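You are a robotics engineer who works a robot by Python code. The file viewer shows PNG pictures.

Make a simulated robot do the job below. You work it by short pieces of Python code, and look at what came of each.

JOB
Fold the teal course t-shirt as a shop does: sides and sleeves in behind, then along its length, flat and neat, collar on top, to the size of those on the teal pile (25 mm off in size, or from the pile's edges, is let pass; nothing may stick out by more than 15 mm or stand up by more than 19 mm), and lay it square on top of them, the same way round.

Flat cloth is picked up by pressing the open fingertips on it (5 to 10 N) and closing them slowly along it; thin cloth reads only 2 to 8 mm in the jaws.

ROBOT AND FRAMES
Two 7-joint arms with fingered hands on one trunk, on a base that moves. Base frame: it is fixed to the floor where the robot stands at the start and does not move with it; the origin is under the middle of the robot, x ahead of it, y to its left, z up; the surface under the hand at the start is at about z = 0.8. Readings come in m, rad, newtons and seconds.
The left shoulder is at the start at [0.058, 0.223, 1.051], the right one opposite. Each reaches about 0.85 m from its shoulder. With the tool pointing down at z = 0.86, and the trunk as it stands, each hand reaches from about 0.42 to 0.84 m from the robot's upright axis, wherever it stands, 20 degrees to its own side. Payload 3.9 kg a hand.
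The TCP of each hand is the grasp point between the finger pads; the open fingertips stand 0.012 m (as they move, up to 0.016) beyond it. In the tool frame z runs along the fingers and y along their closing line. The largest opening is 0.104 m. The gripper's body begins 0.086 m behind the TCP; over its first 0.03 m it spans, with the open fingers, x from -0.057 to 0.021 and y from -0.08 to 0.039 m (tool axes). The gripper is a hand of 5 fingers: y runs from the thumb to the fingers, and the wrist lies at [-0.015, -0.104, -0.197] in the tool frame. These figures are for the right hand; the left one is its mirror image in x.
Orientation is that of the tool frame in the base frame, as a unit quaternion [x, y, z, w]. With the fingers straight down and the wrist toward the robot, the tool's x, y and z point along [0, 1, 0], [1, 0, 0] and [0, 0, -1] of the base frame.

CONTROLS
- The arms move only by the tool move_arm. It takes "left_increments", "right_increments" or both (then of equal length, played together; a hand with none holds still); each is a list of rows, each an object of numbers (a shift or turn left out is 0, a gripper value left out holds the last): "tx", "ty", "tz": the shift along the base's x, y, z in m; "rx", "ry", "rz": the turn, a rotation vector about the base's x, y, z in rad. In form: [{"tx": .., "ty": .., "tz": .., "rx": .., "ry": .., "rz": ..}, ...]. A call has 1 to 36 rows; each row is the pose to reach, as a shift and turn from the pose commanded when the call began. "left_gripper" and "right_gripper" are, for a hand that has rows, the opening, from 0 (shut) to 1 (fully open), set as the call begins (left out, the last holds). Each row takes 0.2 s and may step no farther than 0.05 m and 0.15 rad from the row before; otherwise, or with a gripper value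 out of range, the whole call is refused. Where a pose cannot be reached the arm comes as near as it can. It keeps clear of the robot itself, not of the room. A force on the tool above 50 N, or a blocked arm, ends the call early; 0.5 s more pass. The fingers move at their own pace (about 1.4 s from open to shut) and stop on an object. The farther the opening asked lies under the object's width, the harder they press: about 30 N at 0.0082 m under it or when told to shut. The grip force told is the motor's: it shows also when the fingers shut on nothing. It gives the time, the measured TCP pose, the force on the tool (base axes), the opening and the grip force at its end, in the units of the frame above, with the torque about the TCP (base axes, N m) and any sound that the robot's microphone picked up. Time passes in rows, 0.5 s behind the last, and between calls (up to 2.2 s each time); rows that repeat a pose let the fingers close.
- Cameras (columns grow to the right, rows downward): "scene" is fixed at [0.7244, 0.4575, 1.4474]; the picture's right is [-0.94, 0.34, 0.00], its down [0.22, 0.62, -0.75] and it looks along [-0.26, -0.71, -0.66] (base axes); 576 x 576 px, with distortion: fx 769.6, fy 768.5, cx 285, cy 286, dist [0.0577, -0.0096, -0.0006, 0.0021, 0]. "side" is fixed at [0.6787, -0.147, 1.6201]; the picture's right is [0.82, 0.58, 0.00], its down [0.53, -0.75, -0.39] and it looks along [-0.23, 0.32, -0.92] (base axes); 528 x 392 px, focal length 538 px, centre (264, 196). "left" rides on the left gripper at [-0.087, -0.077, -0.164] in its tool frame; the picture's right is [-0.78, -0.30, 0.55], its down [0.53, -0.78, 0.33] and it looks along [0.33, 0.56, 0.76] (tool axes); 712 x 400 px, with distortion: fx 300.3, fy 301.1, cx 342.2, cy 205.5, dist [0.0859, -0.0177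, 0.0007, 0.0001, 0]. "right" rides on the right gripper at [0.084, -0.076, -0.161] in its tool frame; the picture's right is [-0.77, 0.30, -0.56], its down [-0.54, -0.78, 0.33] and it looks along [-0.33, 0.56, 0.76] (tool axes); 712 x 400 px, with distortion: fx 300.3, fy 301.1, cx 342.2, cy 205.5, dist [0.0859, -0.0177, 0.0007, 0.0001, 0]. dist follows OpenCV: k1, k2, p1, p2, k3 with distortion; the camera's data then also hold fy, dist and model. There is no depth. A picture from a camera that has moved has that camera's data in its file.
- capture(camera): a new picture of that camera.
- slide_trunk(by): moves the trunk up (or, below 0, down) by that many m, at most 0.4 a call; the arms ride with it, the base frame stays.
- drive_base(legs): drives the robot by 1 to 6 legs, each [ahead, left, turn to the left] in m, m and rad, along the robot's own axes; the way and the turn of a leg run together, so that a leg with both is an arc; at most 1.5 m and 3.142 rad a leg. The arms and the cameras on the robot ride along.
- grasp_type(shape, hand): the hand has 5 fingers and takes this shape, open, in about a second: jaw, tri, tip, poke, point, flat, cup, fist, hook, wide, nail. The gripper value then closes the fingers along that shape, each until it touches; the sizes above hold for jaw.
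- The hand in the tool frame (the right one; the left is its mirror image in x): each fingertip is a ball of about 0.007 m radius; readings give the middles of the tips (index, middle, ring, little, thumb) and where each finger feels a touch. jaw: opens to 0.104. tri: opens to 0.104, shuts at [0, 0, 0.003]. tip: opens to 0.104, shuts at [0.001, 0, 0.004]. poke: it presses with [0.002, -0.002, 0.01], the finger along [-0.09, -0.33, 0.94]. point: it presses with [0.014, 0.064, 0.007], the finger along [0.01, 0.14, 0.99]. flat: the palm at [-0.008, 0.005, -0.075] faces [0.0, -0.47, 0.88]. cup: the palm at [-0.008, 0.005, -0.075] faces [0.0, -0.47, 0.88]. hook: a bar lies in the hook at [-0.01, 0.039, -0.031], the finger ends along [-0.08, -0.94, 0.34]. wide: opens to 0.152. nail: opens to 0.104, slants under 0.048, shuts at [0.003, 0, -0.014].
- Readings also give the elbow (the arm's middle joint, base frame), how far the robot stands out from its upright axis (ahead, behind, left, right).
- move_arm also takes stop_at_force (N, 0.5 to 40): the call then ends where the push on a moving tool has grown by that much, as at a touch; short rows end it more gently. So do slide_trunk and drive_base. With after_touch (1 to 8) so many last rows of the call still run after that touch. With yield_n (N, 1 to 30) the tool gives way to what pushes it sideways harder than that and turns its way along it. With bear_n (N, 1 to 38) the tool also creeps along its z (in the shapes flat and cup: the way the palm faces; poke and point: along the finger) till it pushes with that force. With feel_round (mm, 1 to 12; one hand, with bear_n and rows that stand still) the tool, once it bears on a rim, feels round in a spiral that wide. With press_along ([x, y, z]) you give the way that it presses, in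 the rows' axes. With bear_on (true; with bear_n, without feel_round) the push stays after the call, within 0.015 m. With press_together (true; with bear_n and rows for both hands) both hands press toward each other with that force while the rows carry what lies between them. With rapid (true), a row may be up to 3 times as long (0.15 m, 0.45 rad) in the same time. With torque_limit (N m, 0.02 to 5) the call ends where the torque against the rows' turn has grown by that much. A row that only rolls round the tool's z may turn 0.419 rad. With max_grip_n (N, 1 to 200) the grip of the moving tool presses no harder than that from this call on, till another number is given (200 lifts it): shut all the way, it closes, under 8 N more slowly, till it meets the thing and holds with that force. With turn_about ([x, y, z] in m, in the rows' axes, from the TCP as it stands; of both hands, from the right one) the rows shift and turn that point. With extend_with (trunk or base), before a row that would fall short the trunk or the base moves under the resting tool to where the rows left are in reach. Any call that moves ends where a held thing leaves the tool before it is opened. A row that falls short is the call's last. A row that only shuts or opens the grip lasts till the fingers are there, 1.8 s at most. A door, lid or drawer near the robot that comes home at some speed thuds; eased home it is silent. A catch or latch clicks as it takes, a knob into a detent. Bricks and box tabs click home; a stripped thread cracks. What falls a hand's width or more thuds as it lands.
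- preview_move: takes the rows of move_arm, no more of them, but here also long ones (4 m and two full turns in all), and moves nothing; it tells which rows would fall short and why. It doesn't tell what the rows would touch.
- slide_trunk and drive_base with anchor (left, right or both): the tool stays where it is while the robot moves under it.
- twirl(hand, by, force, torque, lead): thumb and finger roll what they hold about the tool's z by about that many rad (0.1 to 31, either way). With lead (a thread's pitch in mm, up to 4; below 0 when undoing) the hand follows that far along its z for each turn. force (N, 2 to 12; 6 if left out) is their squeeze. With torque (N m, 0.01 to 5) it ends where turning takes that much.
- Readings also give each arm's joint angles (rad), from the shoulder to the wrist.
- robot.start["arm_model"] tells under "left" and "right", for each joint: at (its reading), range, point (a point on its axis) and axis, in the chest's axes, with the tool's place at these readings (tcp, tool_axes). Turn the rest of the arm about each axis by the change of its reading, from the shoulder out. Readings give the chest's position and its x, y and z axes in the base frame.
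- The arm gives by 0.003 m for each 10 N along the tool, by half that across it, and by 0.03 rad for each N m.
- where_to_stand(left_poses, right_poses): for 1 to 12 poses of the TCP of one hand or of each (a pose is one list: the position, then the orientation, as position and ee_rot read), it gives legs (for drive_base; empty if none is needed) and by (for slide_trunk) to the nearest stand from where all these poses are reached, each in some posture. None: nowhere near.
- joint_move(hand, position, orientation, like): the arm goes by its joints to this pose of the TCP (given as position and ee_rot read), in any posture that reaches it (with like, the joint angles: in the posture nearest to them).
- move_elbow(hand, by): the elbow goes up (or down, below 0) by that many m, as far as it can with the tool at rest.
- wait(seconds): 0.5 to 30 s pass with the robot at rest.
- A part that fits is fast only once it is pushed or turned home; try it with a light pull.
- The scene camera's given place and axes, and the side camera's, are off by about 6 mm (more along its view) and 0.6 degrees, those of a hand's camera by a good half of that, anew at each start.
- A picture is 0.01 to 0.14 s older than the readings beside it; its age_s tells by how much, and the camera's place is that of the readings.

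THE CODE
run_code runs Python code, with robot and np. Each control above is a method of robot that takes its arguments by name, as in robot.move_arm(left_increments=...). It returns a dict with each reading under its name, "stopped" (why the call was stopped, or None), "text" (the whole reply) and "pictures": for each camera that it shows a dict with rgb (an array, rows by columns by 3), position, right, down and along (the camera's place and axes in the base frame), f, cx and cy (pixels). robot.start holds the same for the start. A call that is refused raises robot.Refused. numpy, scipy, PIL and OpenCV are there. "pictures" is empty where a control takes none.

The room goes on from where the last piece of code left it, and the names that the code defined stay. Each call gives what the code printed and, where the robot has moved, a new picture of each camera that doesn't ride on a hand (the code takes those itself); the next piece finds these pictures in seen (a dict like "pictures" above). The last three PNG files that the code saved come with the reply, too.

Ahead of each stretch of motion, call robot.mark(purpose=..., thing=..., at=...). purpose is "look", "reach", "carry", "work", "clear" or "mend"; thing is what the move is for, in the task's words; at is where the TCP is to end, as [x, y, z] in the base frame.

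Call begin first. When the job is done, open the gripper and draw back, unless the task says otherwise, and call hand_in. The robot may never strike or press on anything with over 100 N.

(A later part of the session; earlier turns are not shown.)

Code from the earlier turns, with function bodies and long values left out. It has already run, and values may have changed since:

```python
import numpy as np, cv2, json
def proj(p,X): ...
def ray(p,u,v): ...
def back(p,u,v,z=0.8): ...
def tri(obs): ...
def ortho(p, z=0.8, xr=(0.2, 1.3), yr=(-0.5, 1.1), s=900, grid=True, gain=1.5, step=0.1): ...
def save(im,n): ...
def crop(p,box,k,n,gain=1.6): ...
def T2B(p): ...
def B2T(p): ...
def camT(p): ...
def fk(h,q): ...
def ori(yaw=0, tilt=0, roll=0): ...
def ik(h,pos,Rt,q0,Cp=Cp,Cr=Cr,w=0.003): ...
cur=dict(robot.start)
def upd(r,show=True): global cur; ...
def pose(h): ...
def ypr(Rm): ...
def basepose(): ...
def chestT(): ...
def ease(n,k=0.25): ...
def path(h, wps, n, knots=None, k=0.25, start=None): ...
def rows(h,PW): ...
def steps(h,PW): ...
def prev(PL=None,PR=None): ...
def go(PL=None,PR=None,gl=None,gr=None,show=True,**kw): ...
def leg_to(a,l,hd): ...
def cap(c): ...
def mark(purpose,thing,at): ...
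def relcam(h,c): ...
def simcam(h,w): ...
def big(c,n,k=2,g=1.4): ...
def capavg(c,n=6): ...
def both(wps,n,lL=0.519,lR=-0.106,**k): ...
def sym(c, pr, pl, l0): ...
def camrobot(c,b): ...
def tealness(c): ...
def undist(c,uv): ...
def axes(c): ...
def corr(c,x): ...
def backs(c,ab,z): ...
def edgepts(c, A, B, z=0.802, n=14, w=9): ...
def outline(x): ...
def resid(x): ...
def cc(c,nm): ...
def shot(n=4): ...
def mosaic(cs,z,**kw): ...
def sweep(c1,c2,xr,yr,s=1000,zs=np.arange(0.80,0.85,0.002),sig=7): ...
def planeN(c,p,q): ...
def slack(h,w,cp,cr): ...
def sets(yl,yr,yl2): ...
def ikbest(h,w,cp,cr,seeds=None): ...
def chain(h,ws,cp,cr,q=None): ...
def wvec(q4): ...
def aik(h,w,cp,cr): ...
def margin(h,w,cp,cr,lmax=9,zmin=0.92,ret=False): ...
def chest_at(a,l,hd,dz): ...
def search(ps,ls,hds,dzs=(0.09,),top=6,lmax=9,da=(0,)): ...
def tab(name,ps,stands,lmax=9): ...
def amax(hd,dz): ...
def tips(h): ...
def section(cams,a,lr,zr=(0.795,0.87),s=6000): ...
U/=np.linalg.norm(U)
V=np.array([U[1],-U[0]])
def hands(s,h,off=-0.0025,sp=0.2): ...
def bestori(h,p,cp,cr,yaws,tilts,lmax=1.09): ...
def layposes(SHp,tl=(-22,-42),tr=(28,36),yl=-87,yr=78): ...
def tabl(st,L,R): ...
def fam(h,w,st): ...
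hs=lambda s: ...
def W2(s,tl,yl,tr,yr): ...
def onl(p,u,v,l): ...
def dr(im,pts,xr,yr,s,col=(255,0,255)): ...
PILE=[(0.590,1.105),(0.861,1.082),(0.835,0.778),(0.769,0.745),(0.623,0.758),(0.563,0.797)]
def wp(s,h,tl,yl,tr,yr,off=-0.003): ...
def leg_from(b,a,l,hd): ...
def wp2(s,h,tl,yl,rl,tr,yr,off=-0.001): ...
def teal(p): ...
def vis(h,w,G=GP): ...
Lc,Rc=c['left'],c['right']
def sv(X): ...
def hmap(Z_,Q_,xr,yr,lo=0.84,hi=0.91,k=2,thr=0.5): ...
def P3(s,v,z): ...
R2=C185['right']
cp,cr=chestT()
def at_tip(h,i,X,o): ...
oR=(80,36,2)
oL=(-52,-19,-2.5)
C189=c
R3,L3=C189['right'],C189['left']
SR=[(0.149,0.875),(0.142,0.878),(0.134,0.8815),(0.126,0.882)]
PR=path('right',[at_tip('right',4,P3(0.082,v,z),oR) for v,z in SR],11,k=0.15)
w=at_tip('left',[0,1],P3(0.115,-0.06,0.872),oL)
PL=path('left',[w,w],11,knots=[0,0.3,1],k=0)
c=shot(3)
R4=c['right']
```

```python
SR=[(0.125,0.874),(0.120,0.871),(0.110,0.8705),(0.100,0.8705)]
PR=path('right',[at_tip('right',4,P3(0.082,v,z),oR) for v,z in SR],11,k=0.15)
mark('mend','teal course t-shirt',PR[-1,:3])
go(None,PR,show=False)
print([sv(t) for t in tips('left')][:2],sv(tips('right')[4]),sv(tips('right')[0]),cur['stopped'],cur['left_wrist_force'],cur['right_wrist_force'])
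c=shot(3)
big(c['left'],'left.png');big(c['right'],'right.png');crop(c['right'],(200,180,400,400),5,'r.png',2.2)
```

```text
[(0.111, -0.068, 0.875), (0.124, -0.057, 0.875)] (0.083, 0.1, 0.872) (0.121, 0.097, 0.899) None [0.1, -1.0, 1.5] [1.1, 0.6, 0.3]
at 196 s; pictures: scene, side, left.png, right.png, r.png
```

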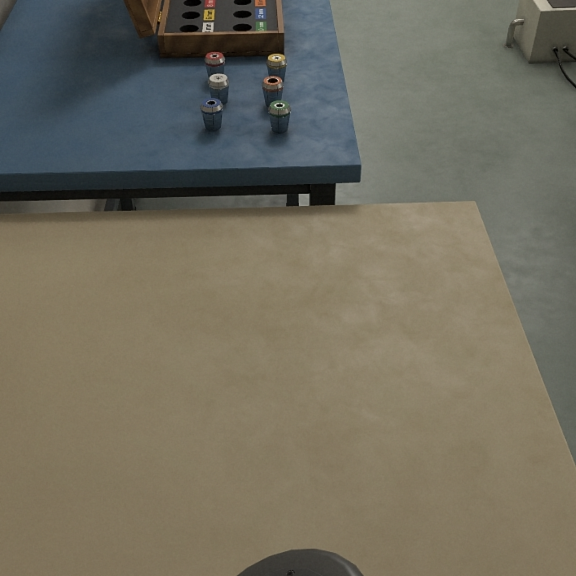

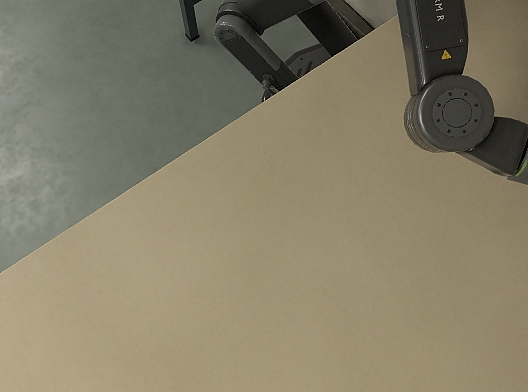

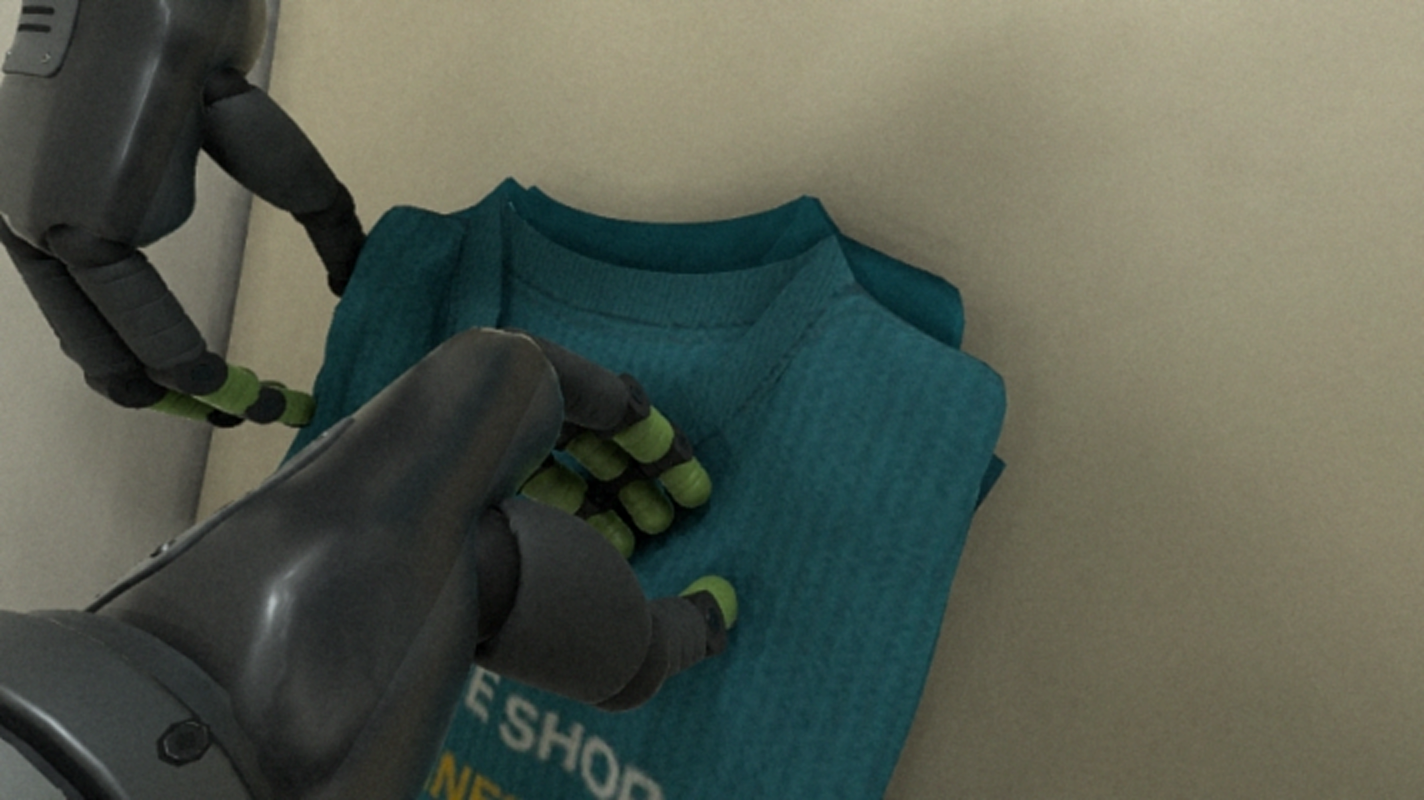

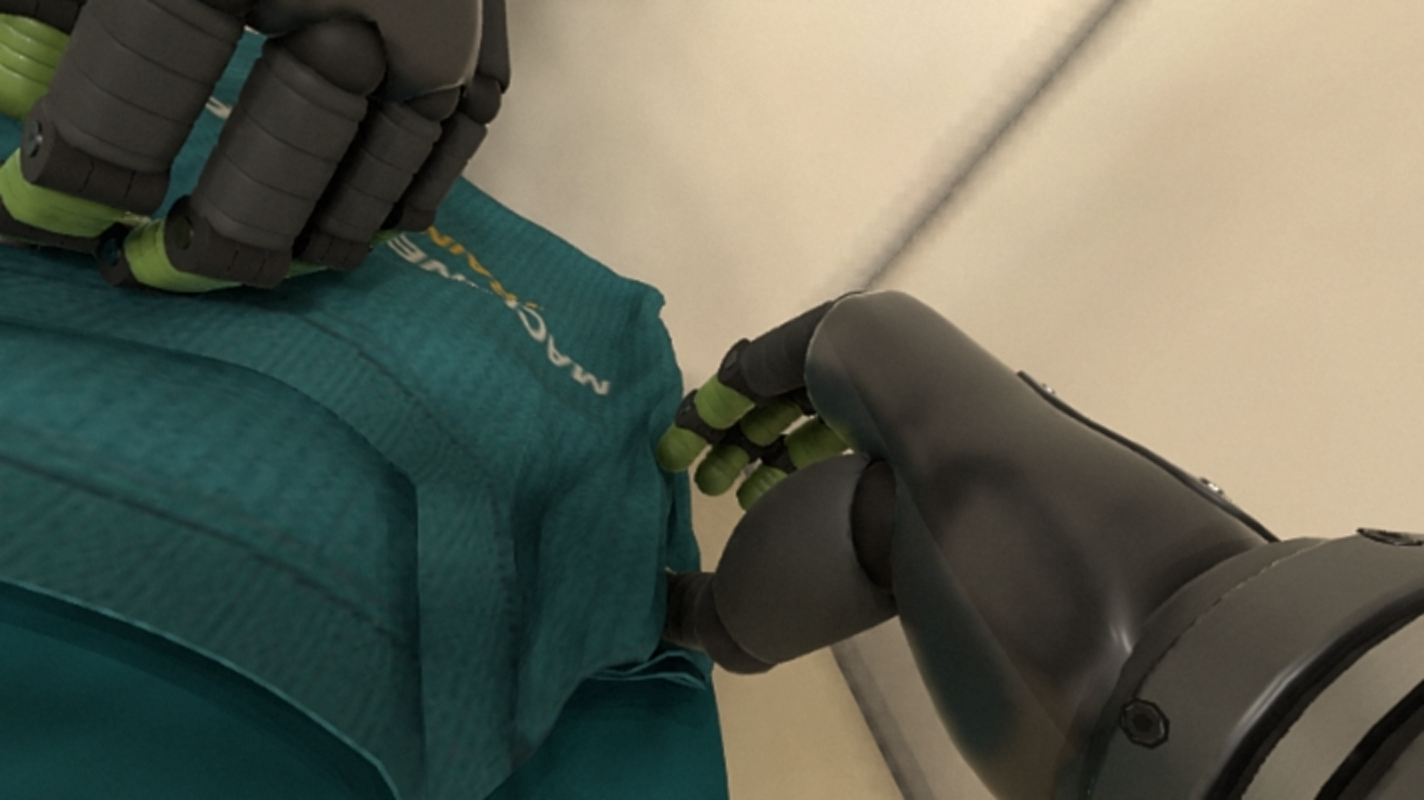

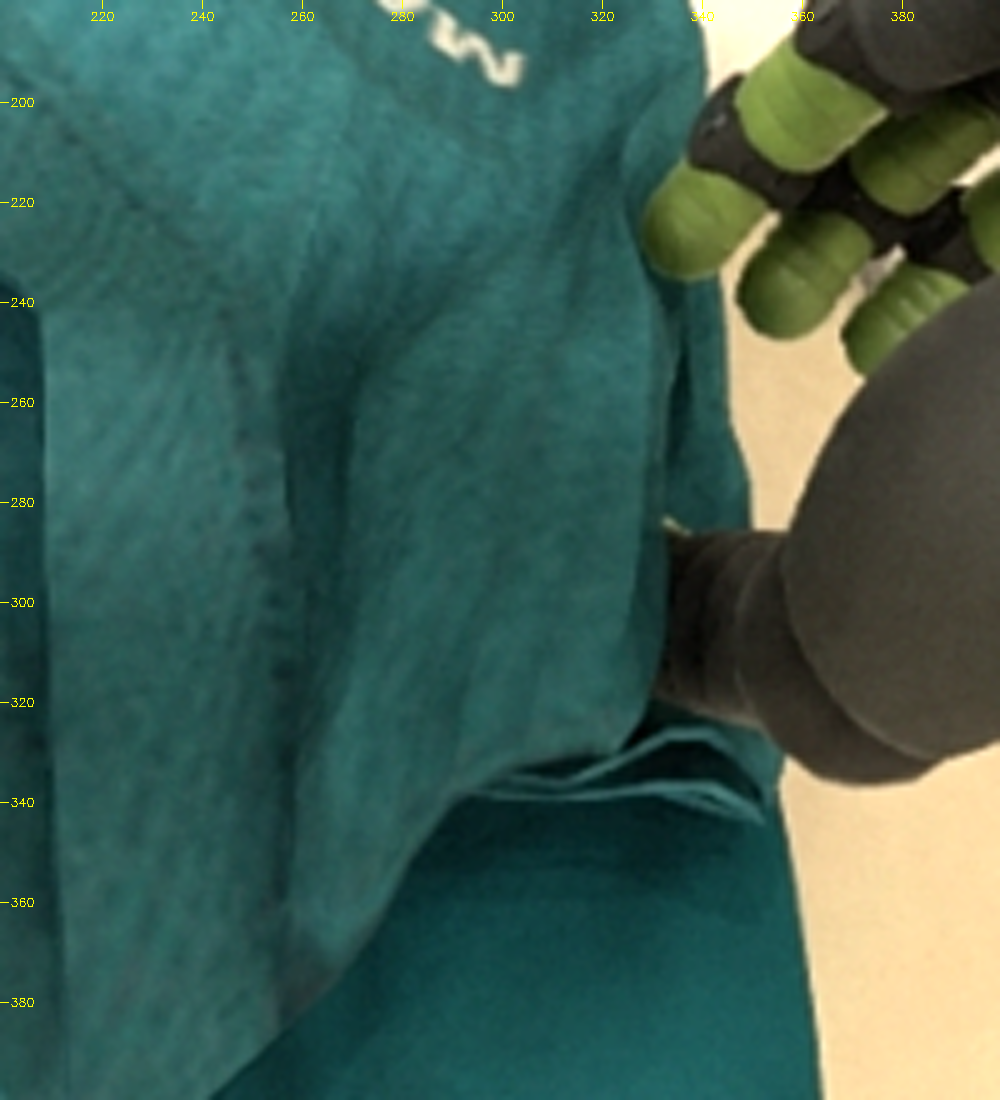

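```python
R5=c['right']
for z in (0.862,0.866,0.870,0.874): print(z,sv(back(R5,355,337,z)),sv(back(R5,351,343,z)),sv(back(R5,349,280,z)),sv(back(R5,344,245,z)))
print(tri([(R5,325,326),(c['left'],196,104)]))
print(proj(R5,P3(0.062,0.142,0.870)),proj(R5,P3(0.04,0.118,0.884)))
```

```text
0.862 (0.07, 0.131, 0.862) (0.064, 0.126, 0.862) (0.124, 0.138, 0.862) (0.175, 0.142, 0.862)
0.866 (0.065, 0.126, 0.866) (0.06, 0.122, 0.866) (0.118, 0.133, 0.866) (0.166, 0.138, 0.866)
0.87 (0.061, 0.122, 0.87) (0.056, 0.118, 0.87) (0.112, 0.129, 0.87) (0.158, 0.133, 0.87)
0.874 (0.057, 0.118, 0.874) (0.051, 0.114, 0.874) (0.105, 0.124, 0.874) (0.15, 0.128, 0.874)
(array([0.77834307, 0.77882127, 0.893111  ]), [array([-1.3,  0.6]), array([-0.8, -0.1])])
[380.10847802 346.2385879 ] [374.00496195 353.91149467]
at 196 s; pictures: none, as the robot has not moved
```

```python
SR=[(0.101,0.880),(0.112,0.887),(0.135,0.890),(0.155,0.893)]
PR=path('right',[at_tip('right',4,P3(0.082,v,z),oR) for v,z in SR],10,k=0.15)
mark('mend','teal course t-shirt',PR[-1,:3])
go(None,PR,show=False)
print([sv(t) for t in tips('left')][:2],sv(tips('right')[4]),cur['stopped'],cur['left_wrist_force'],cur['right_wrist_force'])
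c=shot(4);C199=c
big(c['left'],'left.png');big(c['right'],'right.png');crop(c['right'],(200,180,400,400),5,'r.png',2.2)
print(proj(c['right'],P3(0.062,0.142,0.870)),proj(c['right'],P3(0.04,0.118,0.884)))
```

```text
[(0.112, -0.07, 0.876), (0.124, -0.057, 0.875)] (0.082, 0.155, 0.892) None [0.5, -1.0, 1.2] [-0.2, 0.4, -0.6]
[283.25633068 338.75410246] [252.75696225 344.77064965]
at 199 s; pictures: scene, side, left.png, right.png, r.png
```

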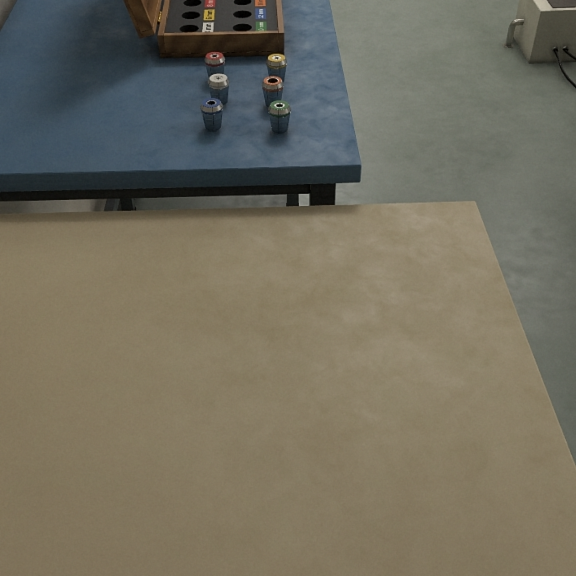

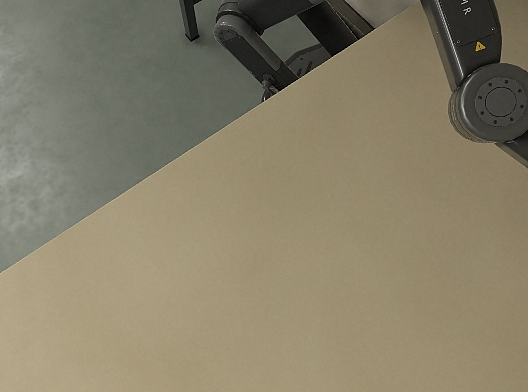

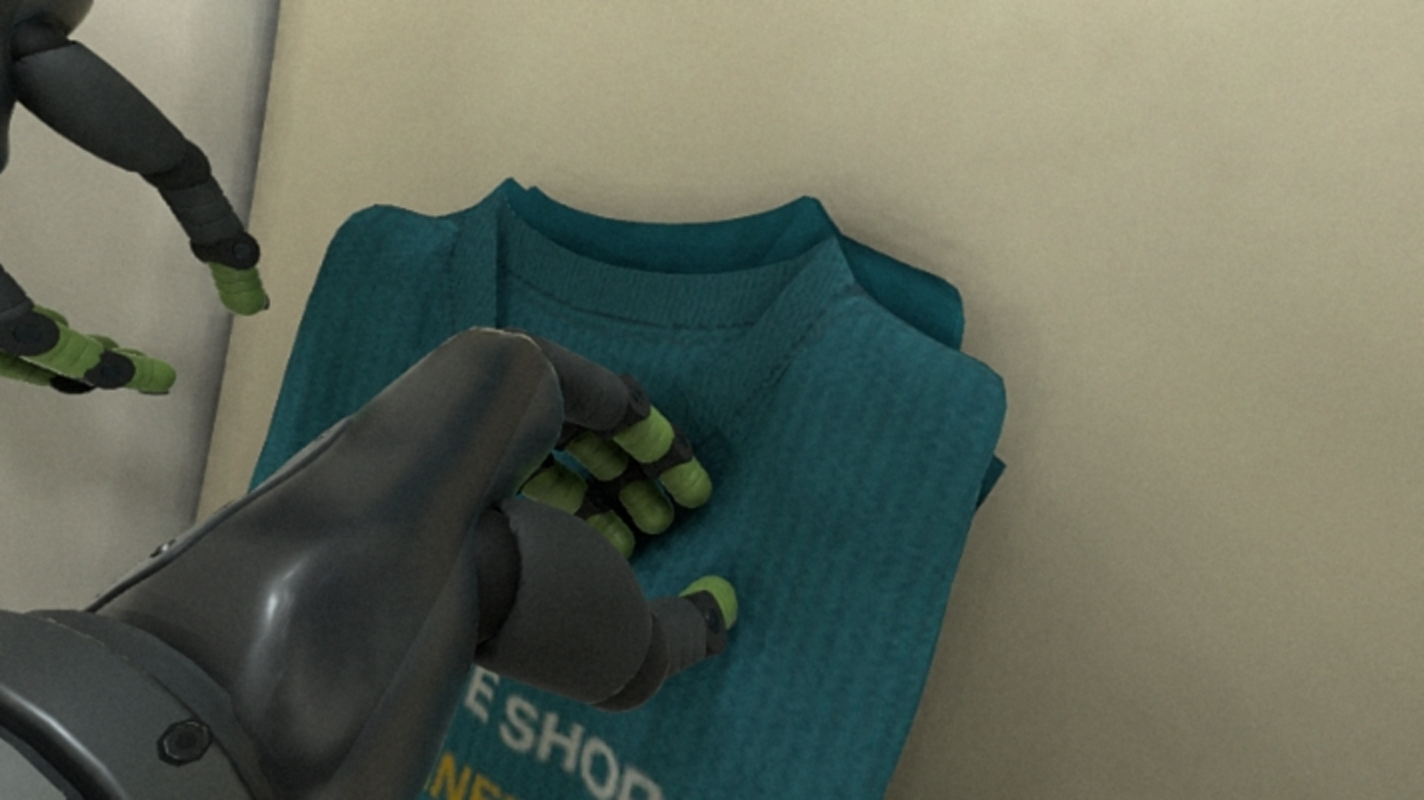

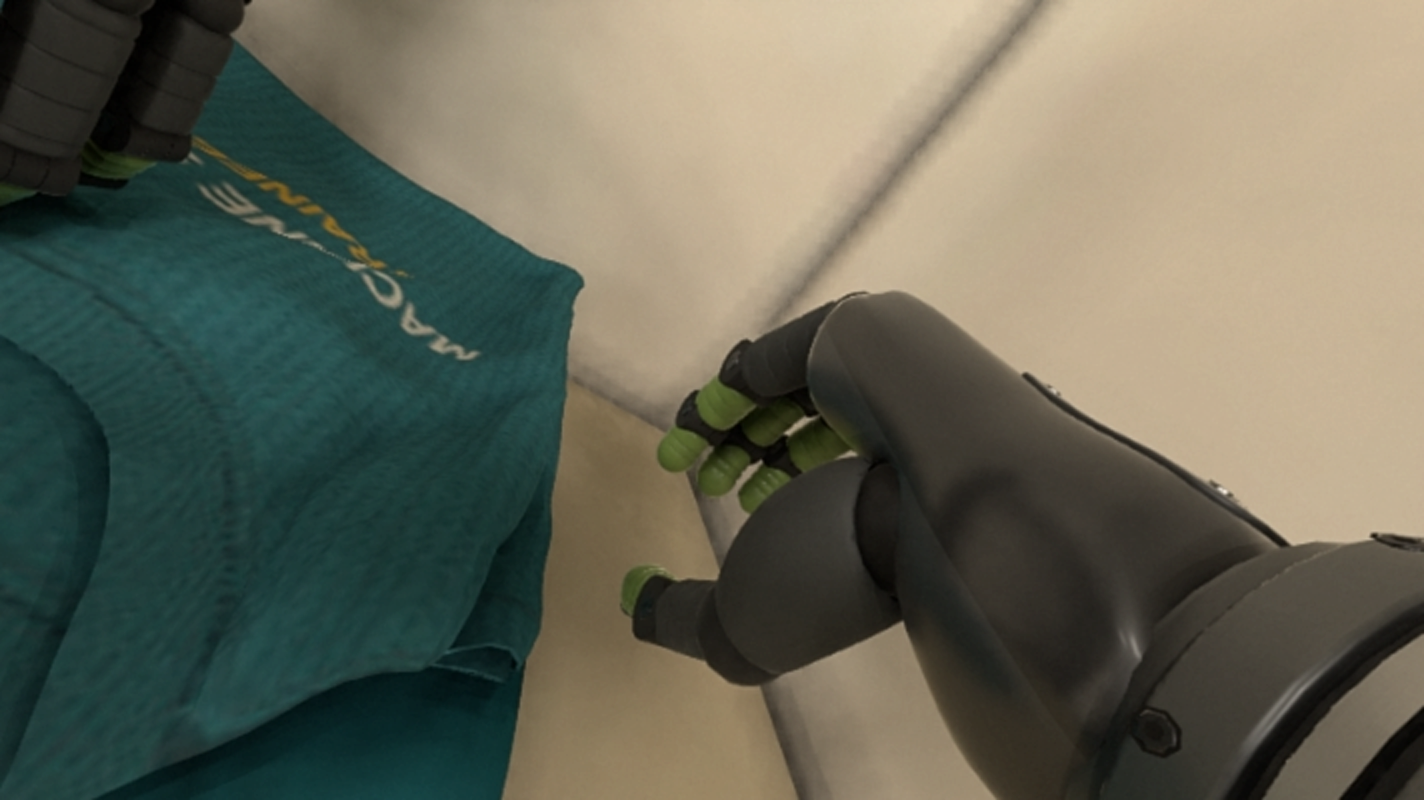

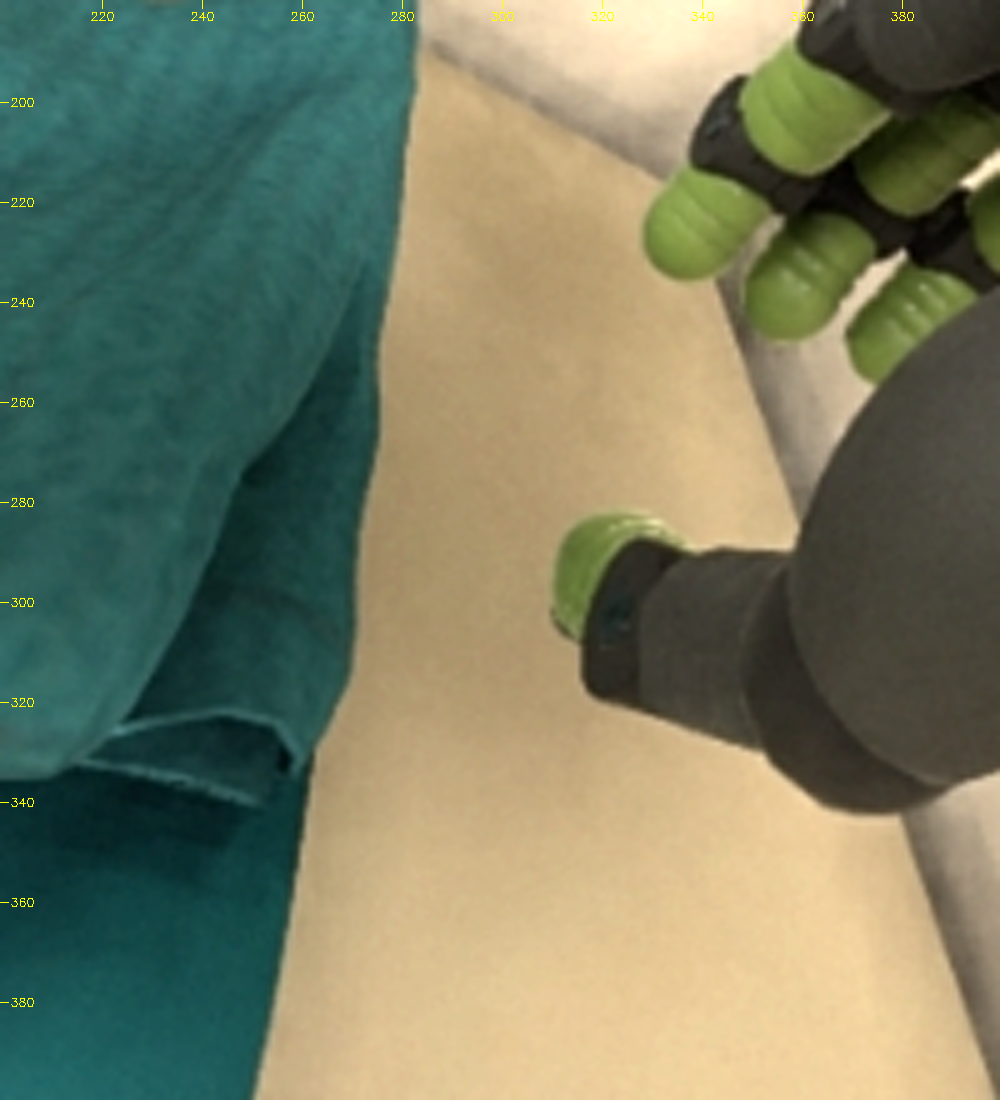

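```python
R6,L6=c['right'],c['left']
for z in (0.866,0.870,0.874): print(z,'hem',sv(back(R6,259,332,z)),sv(back(R6,270,314,z)),sv(back(R6,275.5,265,z)),sv(back(R6,280,220,z)))
print('shoulder',tri([(R6,213,334),(L6,188,103)]),sv(tri([(R6,213,334),(L6,188,103)])[0]))
X,e=tri([(R6,92,362),(L6,228,111)]);print('seam',sv(X),e)
crop(L6,(110,80,300,260),6,'l.png',2.2)
crop(R6,(0,150,300,400),4,'r.png',2.2)
XR2,YR2=(0.68,0.88),(0.74,1.0)
Z3,Q3=sweep(R6,L6,XR2,YR2,zs=np.arange(0.85,0.915,0.001),sig=6)
save(np.hstack([hmap(Z3,Q3,XR2,YR2,thr=0.35,k=3),cv2.resize(dr(mosaic([R6],0.882,xr=XR2,yr=YR2,s=3000,gain=2),PILE,XR2,YR2,3000),(Z3.shape[1]*3,Z3.shape[0]*3))]),'h.png')
```

```text
0.866 hem (0.065, 0.129, 0.866) (0.079, 0.135, 0.866) (0.125, 0.136, 0.866) (0.191, 0.137, 0.866)
0.87 hem (0.061, 0.127, 0.87) (0.075, 0.133, 0.87) (0.12, 0.133, 0.87) (0.183, 0.134, 0.87)
0.874 hem (0.057, 0.125, 0.874) (0.071, 0.13, 0.874) (0.114, 0.131, 0.874) (0.176, 0.132, 0.874)
shoulder (array([0.79554913, 0.77648193, 0.88816808]), [array([-5. ,  3.2]), array([-2.5,  0.4])]) (0.033, 0.097, 0.888)
seam (0.029, 0.069, 0.869) [array([ 5.1, -3. ]), array([ 1.5, -0.7])]
at 199 s; pictures: l.png, r.png, h.png
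```

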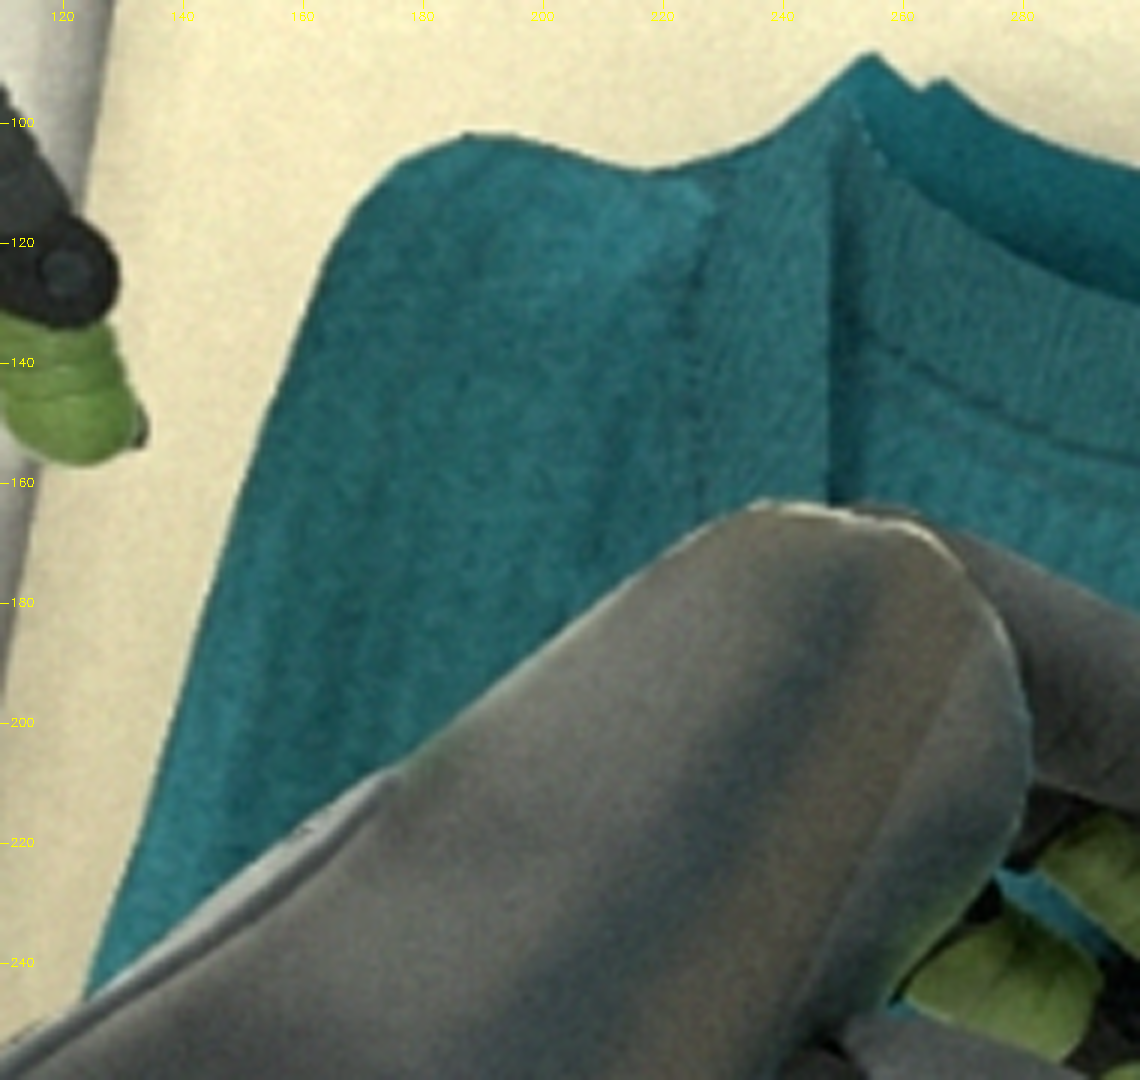

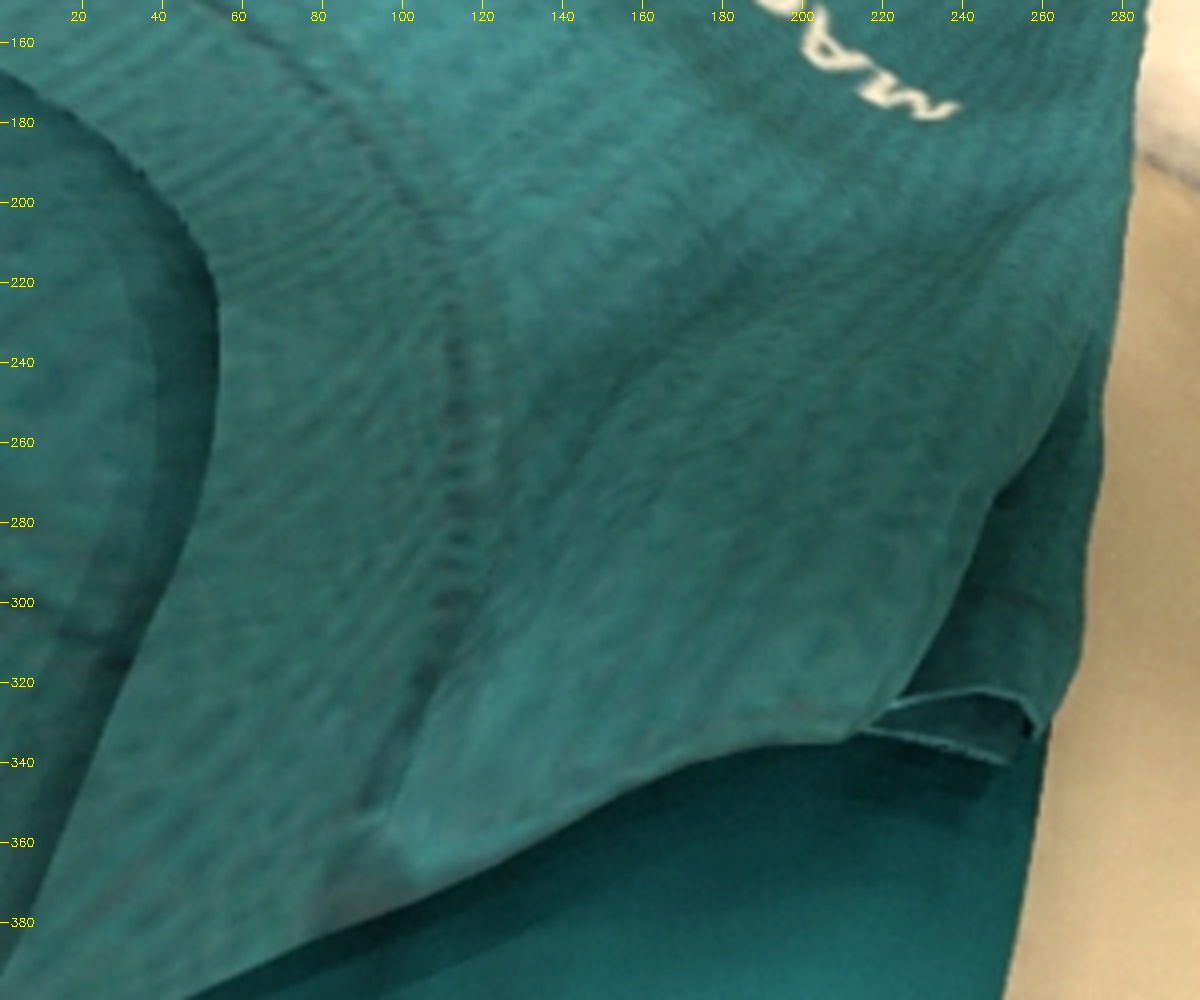

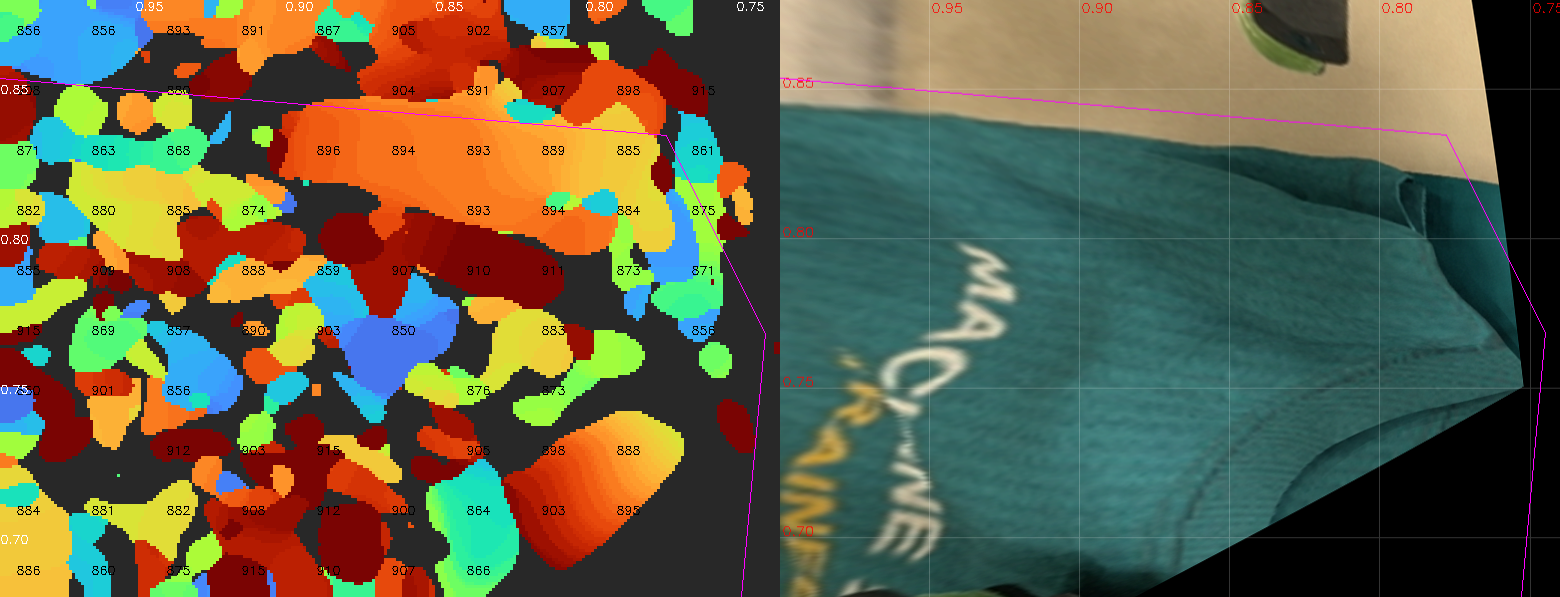

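```python
SR=[(0.078,0.135,0.906),(0.072,0.095,0.909),(0.068,0.076,0.899),(0.067,0.080,0.884),(0.067,0.095,0.881),(0.067,0.112,0.881),(0.067,0.122,0.892),(0.07,0.125,0.905)]
PR=path('right',[at_tip('right',4,P3(*x),oR) for x in SR],24,knots=[0,.12,.27,.38,.5,.65,.8,.91,1],k=0.1)
r=prev(None,PR)
assert 'every row is in reach' in r['text']
mark('mend','teal course t-shirt',PR[-1,:3])
go(None,PR,show=False)
print([sv(t) for t in tips('left')][:2],sv(tips('right')[4]),cur['stopped'],cur['left_wrist_force'],cur['right_wrist_force'])
c=shot(4);C205=c
big(c['left'],'left.png');big(c['right'],'right.png');crop(c['right'],(150,180,400,400),5,'r.png',2.2)
print(proj(c['right'],P3(0.061,0.127,0.870)),proj(c['right'],P3(0.04,0.118,0.884)))
```

```text
right steps (np.float64(0.013), 0.003)
every row is in reach
right fingertips at the last pose, as now bent (base frame): [[1.043, 0.563, 0.932], [1.058, 0.555, 0.932], [1.073, 0.547, 0.935], [1.084, 0.535, 0.945], [1.031, 0.526, 0.905]]
[(0.112, -0.07, 0.876), (0.124, -0.057, 0.875)] (0.07, 0.124, 0.905) None [0.3, -0.7, 1.2] [0.2, 0.2, -0.6]
[294.31284903 344.3607528 ] [295.06793881 358.19143812]
at 204 s; pictures: scene, side, left.png, right.png, r.png
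```

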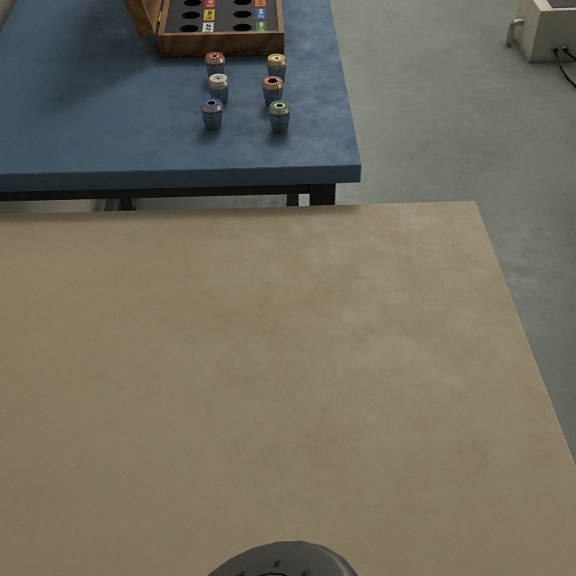

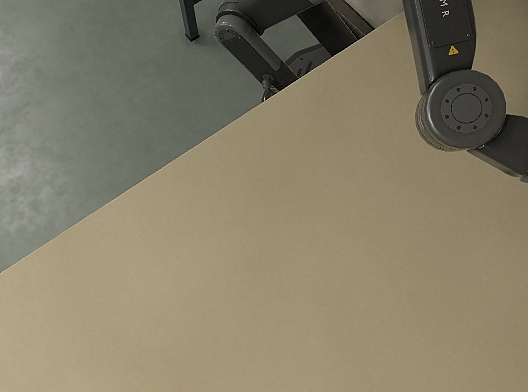

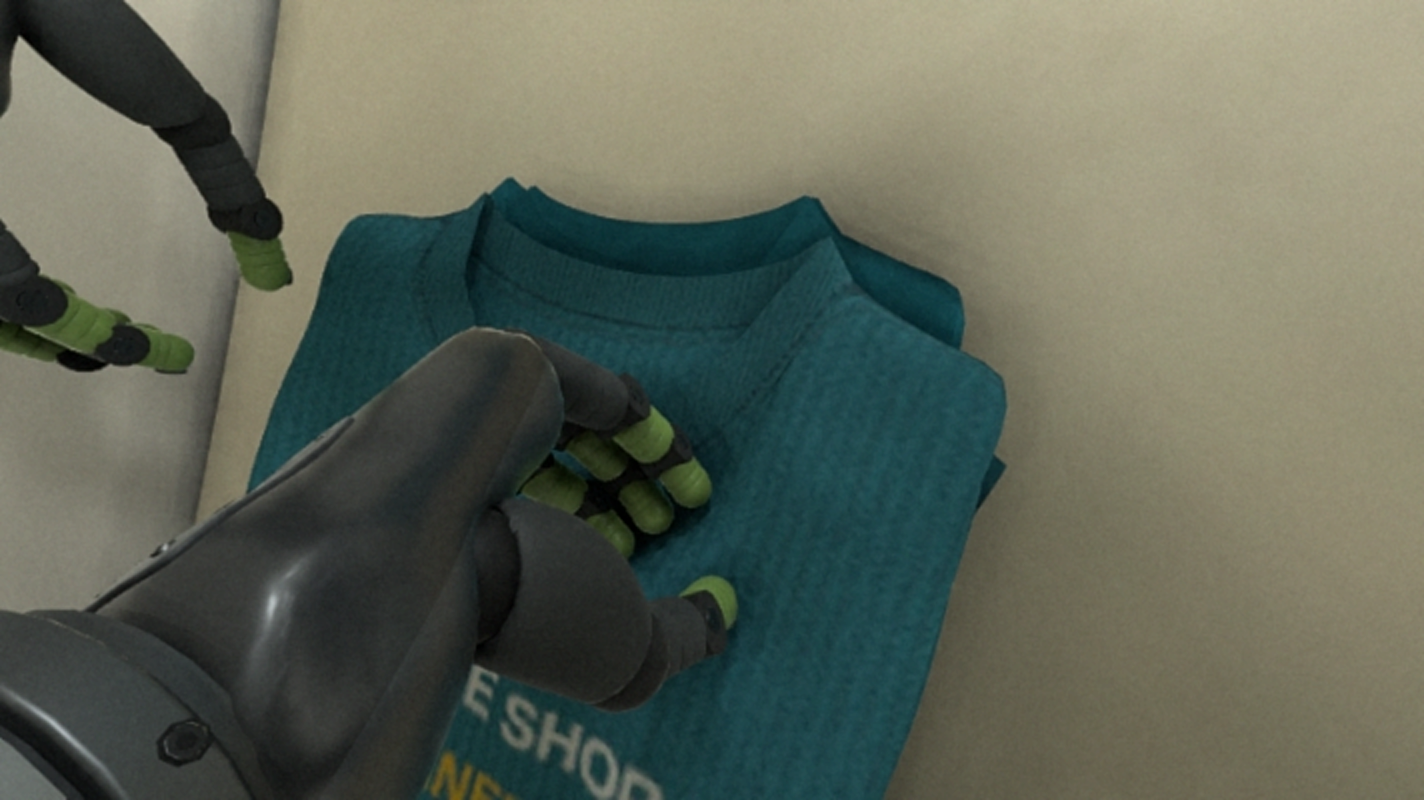

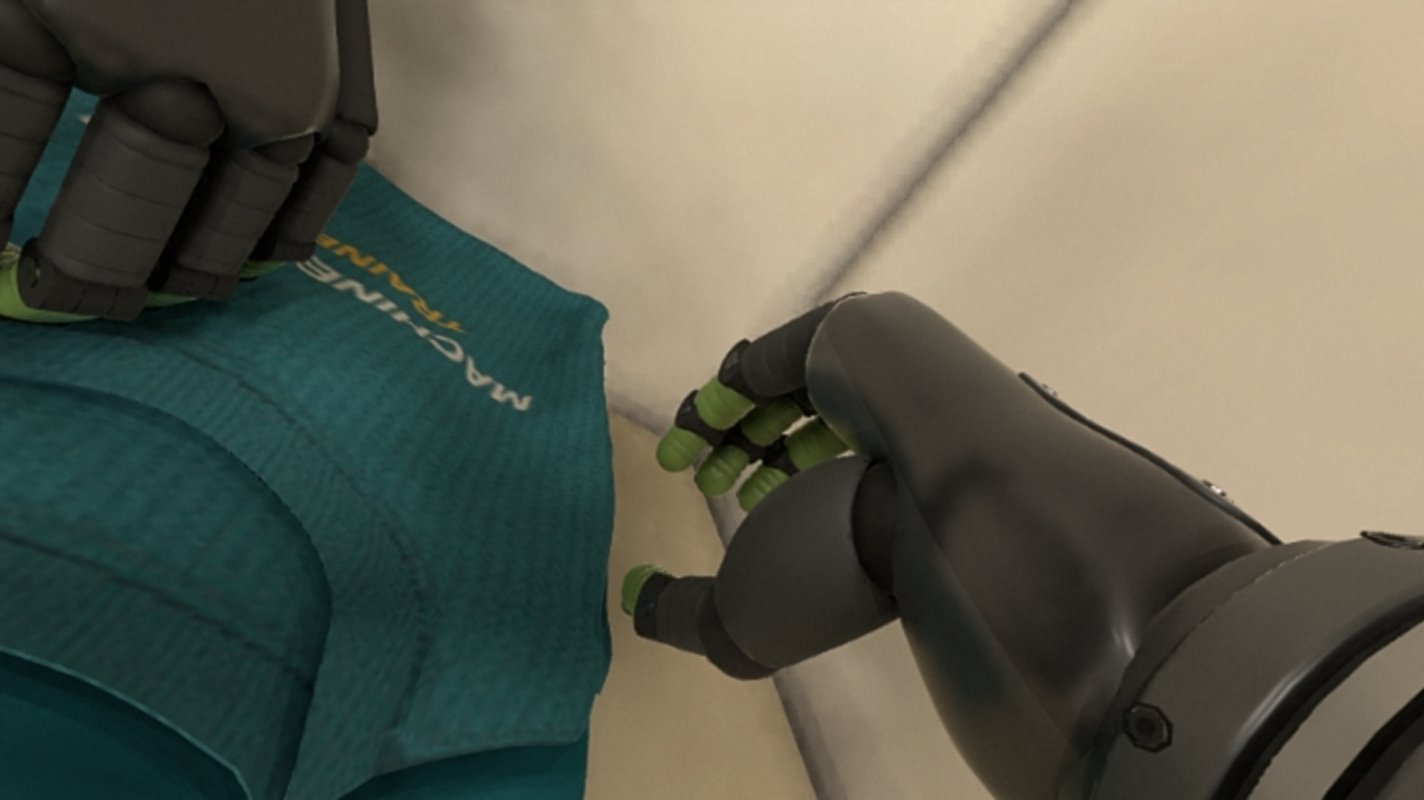

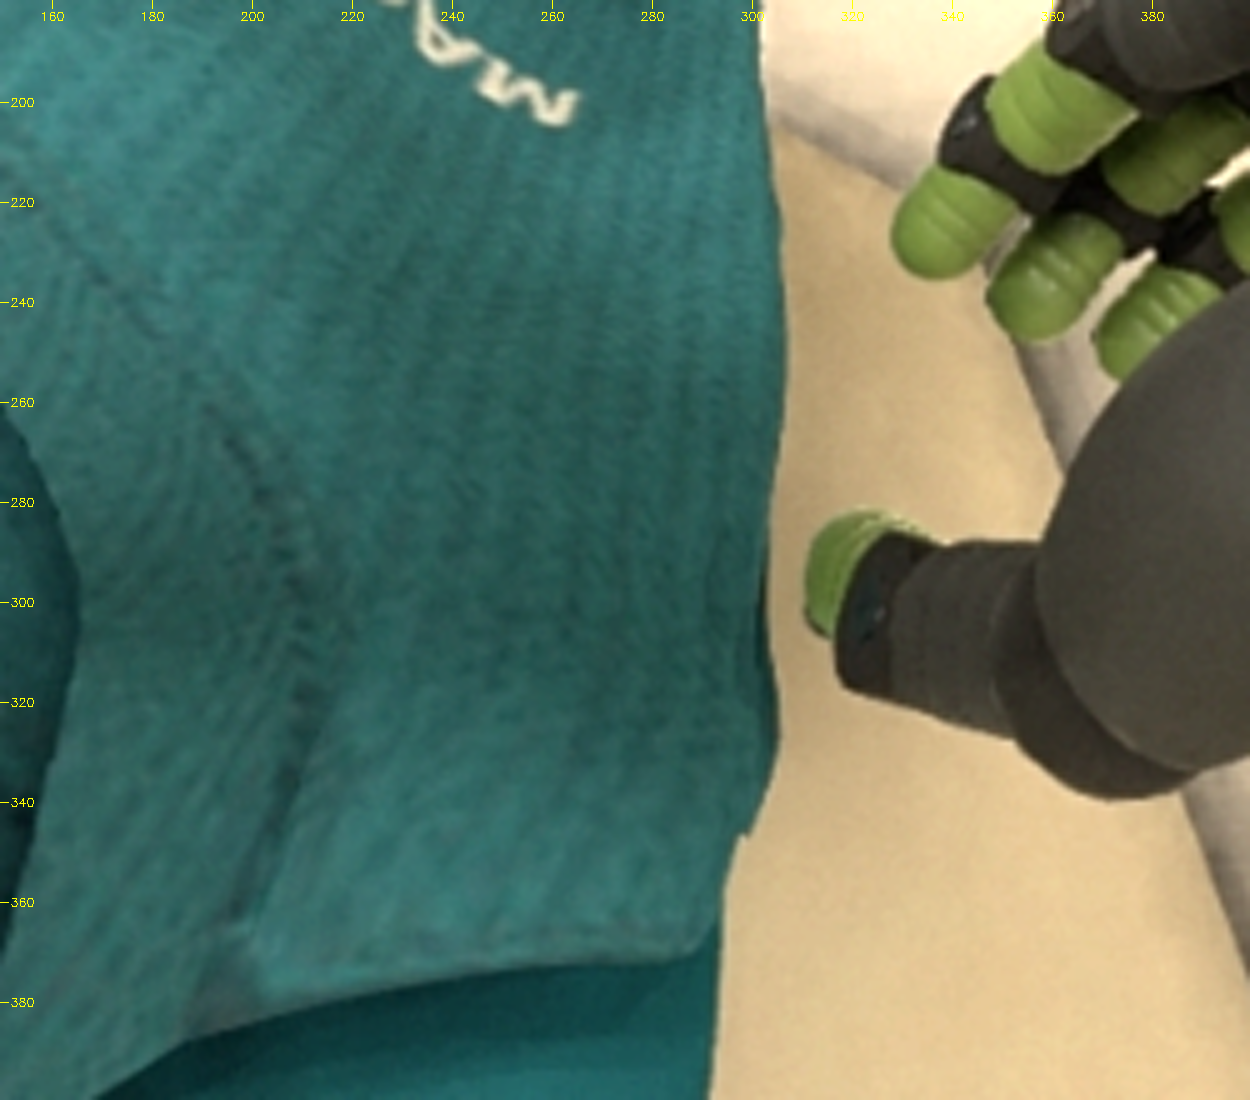

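```python
SR=[(0.10,0.095,0.906),(0.122,0.076,0.896),(0.125,0.075,0.8725)]
PR=path('right',[at_tip('right',4,P3(*x),oR) for x in SR],11,knots=[0,.33,.6,1],k=0.15)
mark('mend','teal course t-shirt',PR[-1,:3])
go(None,PR,show=False)
print(sv(tips('right')[4]),cur['stopped'],cur['left_wrist_force'],cur['right_wrist_force'])
pL=np.r_[pose('left')[0],ypr(pose('left')[1])];pR=np.r_[pose('right')[0],ypr(pose('right')[1])];print(pL,pR)
c0=shot(3)
def D(ds,dv,dz): return np.r_[U*ds+V*dv,dz]
f=0.55
wl=pL.copy();wl[:3]+=D(-0.0276*f,0.0113*f,-0.002);wl[3]+=3.7*f
wr=pR.copy();wr[:3]+=D(-0.0186*f,0.0109*f,-0.001);wr[3]+=3.7*f
wl0=pL.copy();wl0[2]-=0.002;wr0=pR.copy();wr0[2]-=0.001
PL=path('left',[wl0,wl],8,knots=[0,0.2,1]);PR=path('right',[wr0,wr],8,knots=[0,0.2,1])
print(margin('left',list(wl),cp,cr));r=prev(PL,PR)
assert 'every row is in reach' in r['text'] and cur['right_wrist_force'][2]<5
mark('mend','teal course t-shirt',PL[-1,:3])
go(PL,PR,show=False)
print([sv(t) for t in tips('left')][:2],sv(tips('right')[4]),cur['stopped'],cur['left_wrist_force'],cur['right_wrist_force'])
c=shot(4)
big(c['right'],'right.png')
XR,YR=(0.52,0.88),(0.72,1.02)
ims=[dr(mosaic([x['left']],0.872,xr=XR,yr=YR,s=2400,step=0.05,gain=1.9),PILE,XR,YR,2400) for x in (c0,c)]
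save(np.hstack(ims),'pile.png')
for x in (c0,c): print(proj(x['right'],P3(0.362,0.127,0.892)),proj(x['right'],P3(0.205,0.089,0.877)))
big(c0['right'],'right0.png')
```

```text
(0.126, 0.076, 0.875) None [0.4, -0.9, 1.1] [-0.5, -0.8, 2.2]
[  0.63088647   0.88610884   0.885      -51.81694466 -19.25308583  -2.22657531] [ 0.78462369  0.88576689  0.8907     80.17401293 35.82460988  1.53680211]
0.10697333349429355
left steps (np.float64(0.004), 0.009)
right steps (np.float64(0.003), 0.009)
every row is in reach
left fingertips at the last pose, as now bent (base frame): [[0.868, 0.623, 0.872], [0.884, 0.629, 0.873], [0.898, 0.638, 0.876], [0.915, 0.64, 0.887], [0.86, 0.658, 0.886]]
right fingertips at the last pose, as now bent (base frame): [[1.019, 0.621, 0.899], [1.034, 0.614, 0.899], [1.049, 0.606, 0.902], [1.061, 0.594, 0.912], [1.009, 0.585, 0.873]]
[(0.097, -0.062, 0.874), (0.11, -0.052, 0.873)] (0.116, 0.081, 0.875) None [-0.2, 0.6, 1.6] [-0.7, 3.0, 3.6]
[344.74362944 171.13026282] [328.57480579 229.02184309]
[345.27843957 171.66949537] [325.39929763 223.34618327]
at 209 s; pictures: scene, side, right.png, pile.png, right0.png
```

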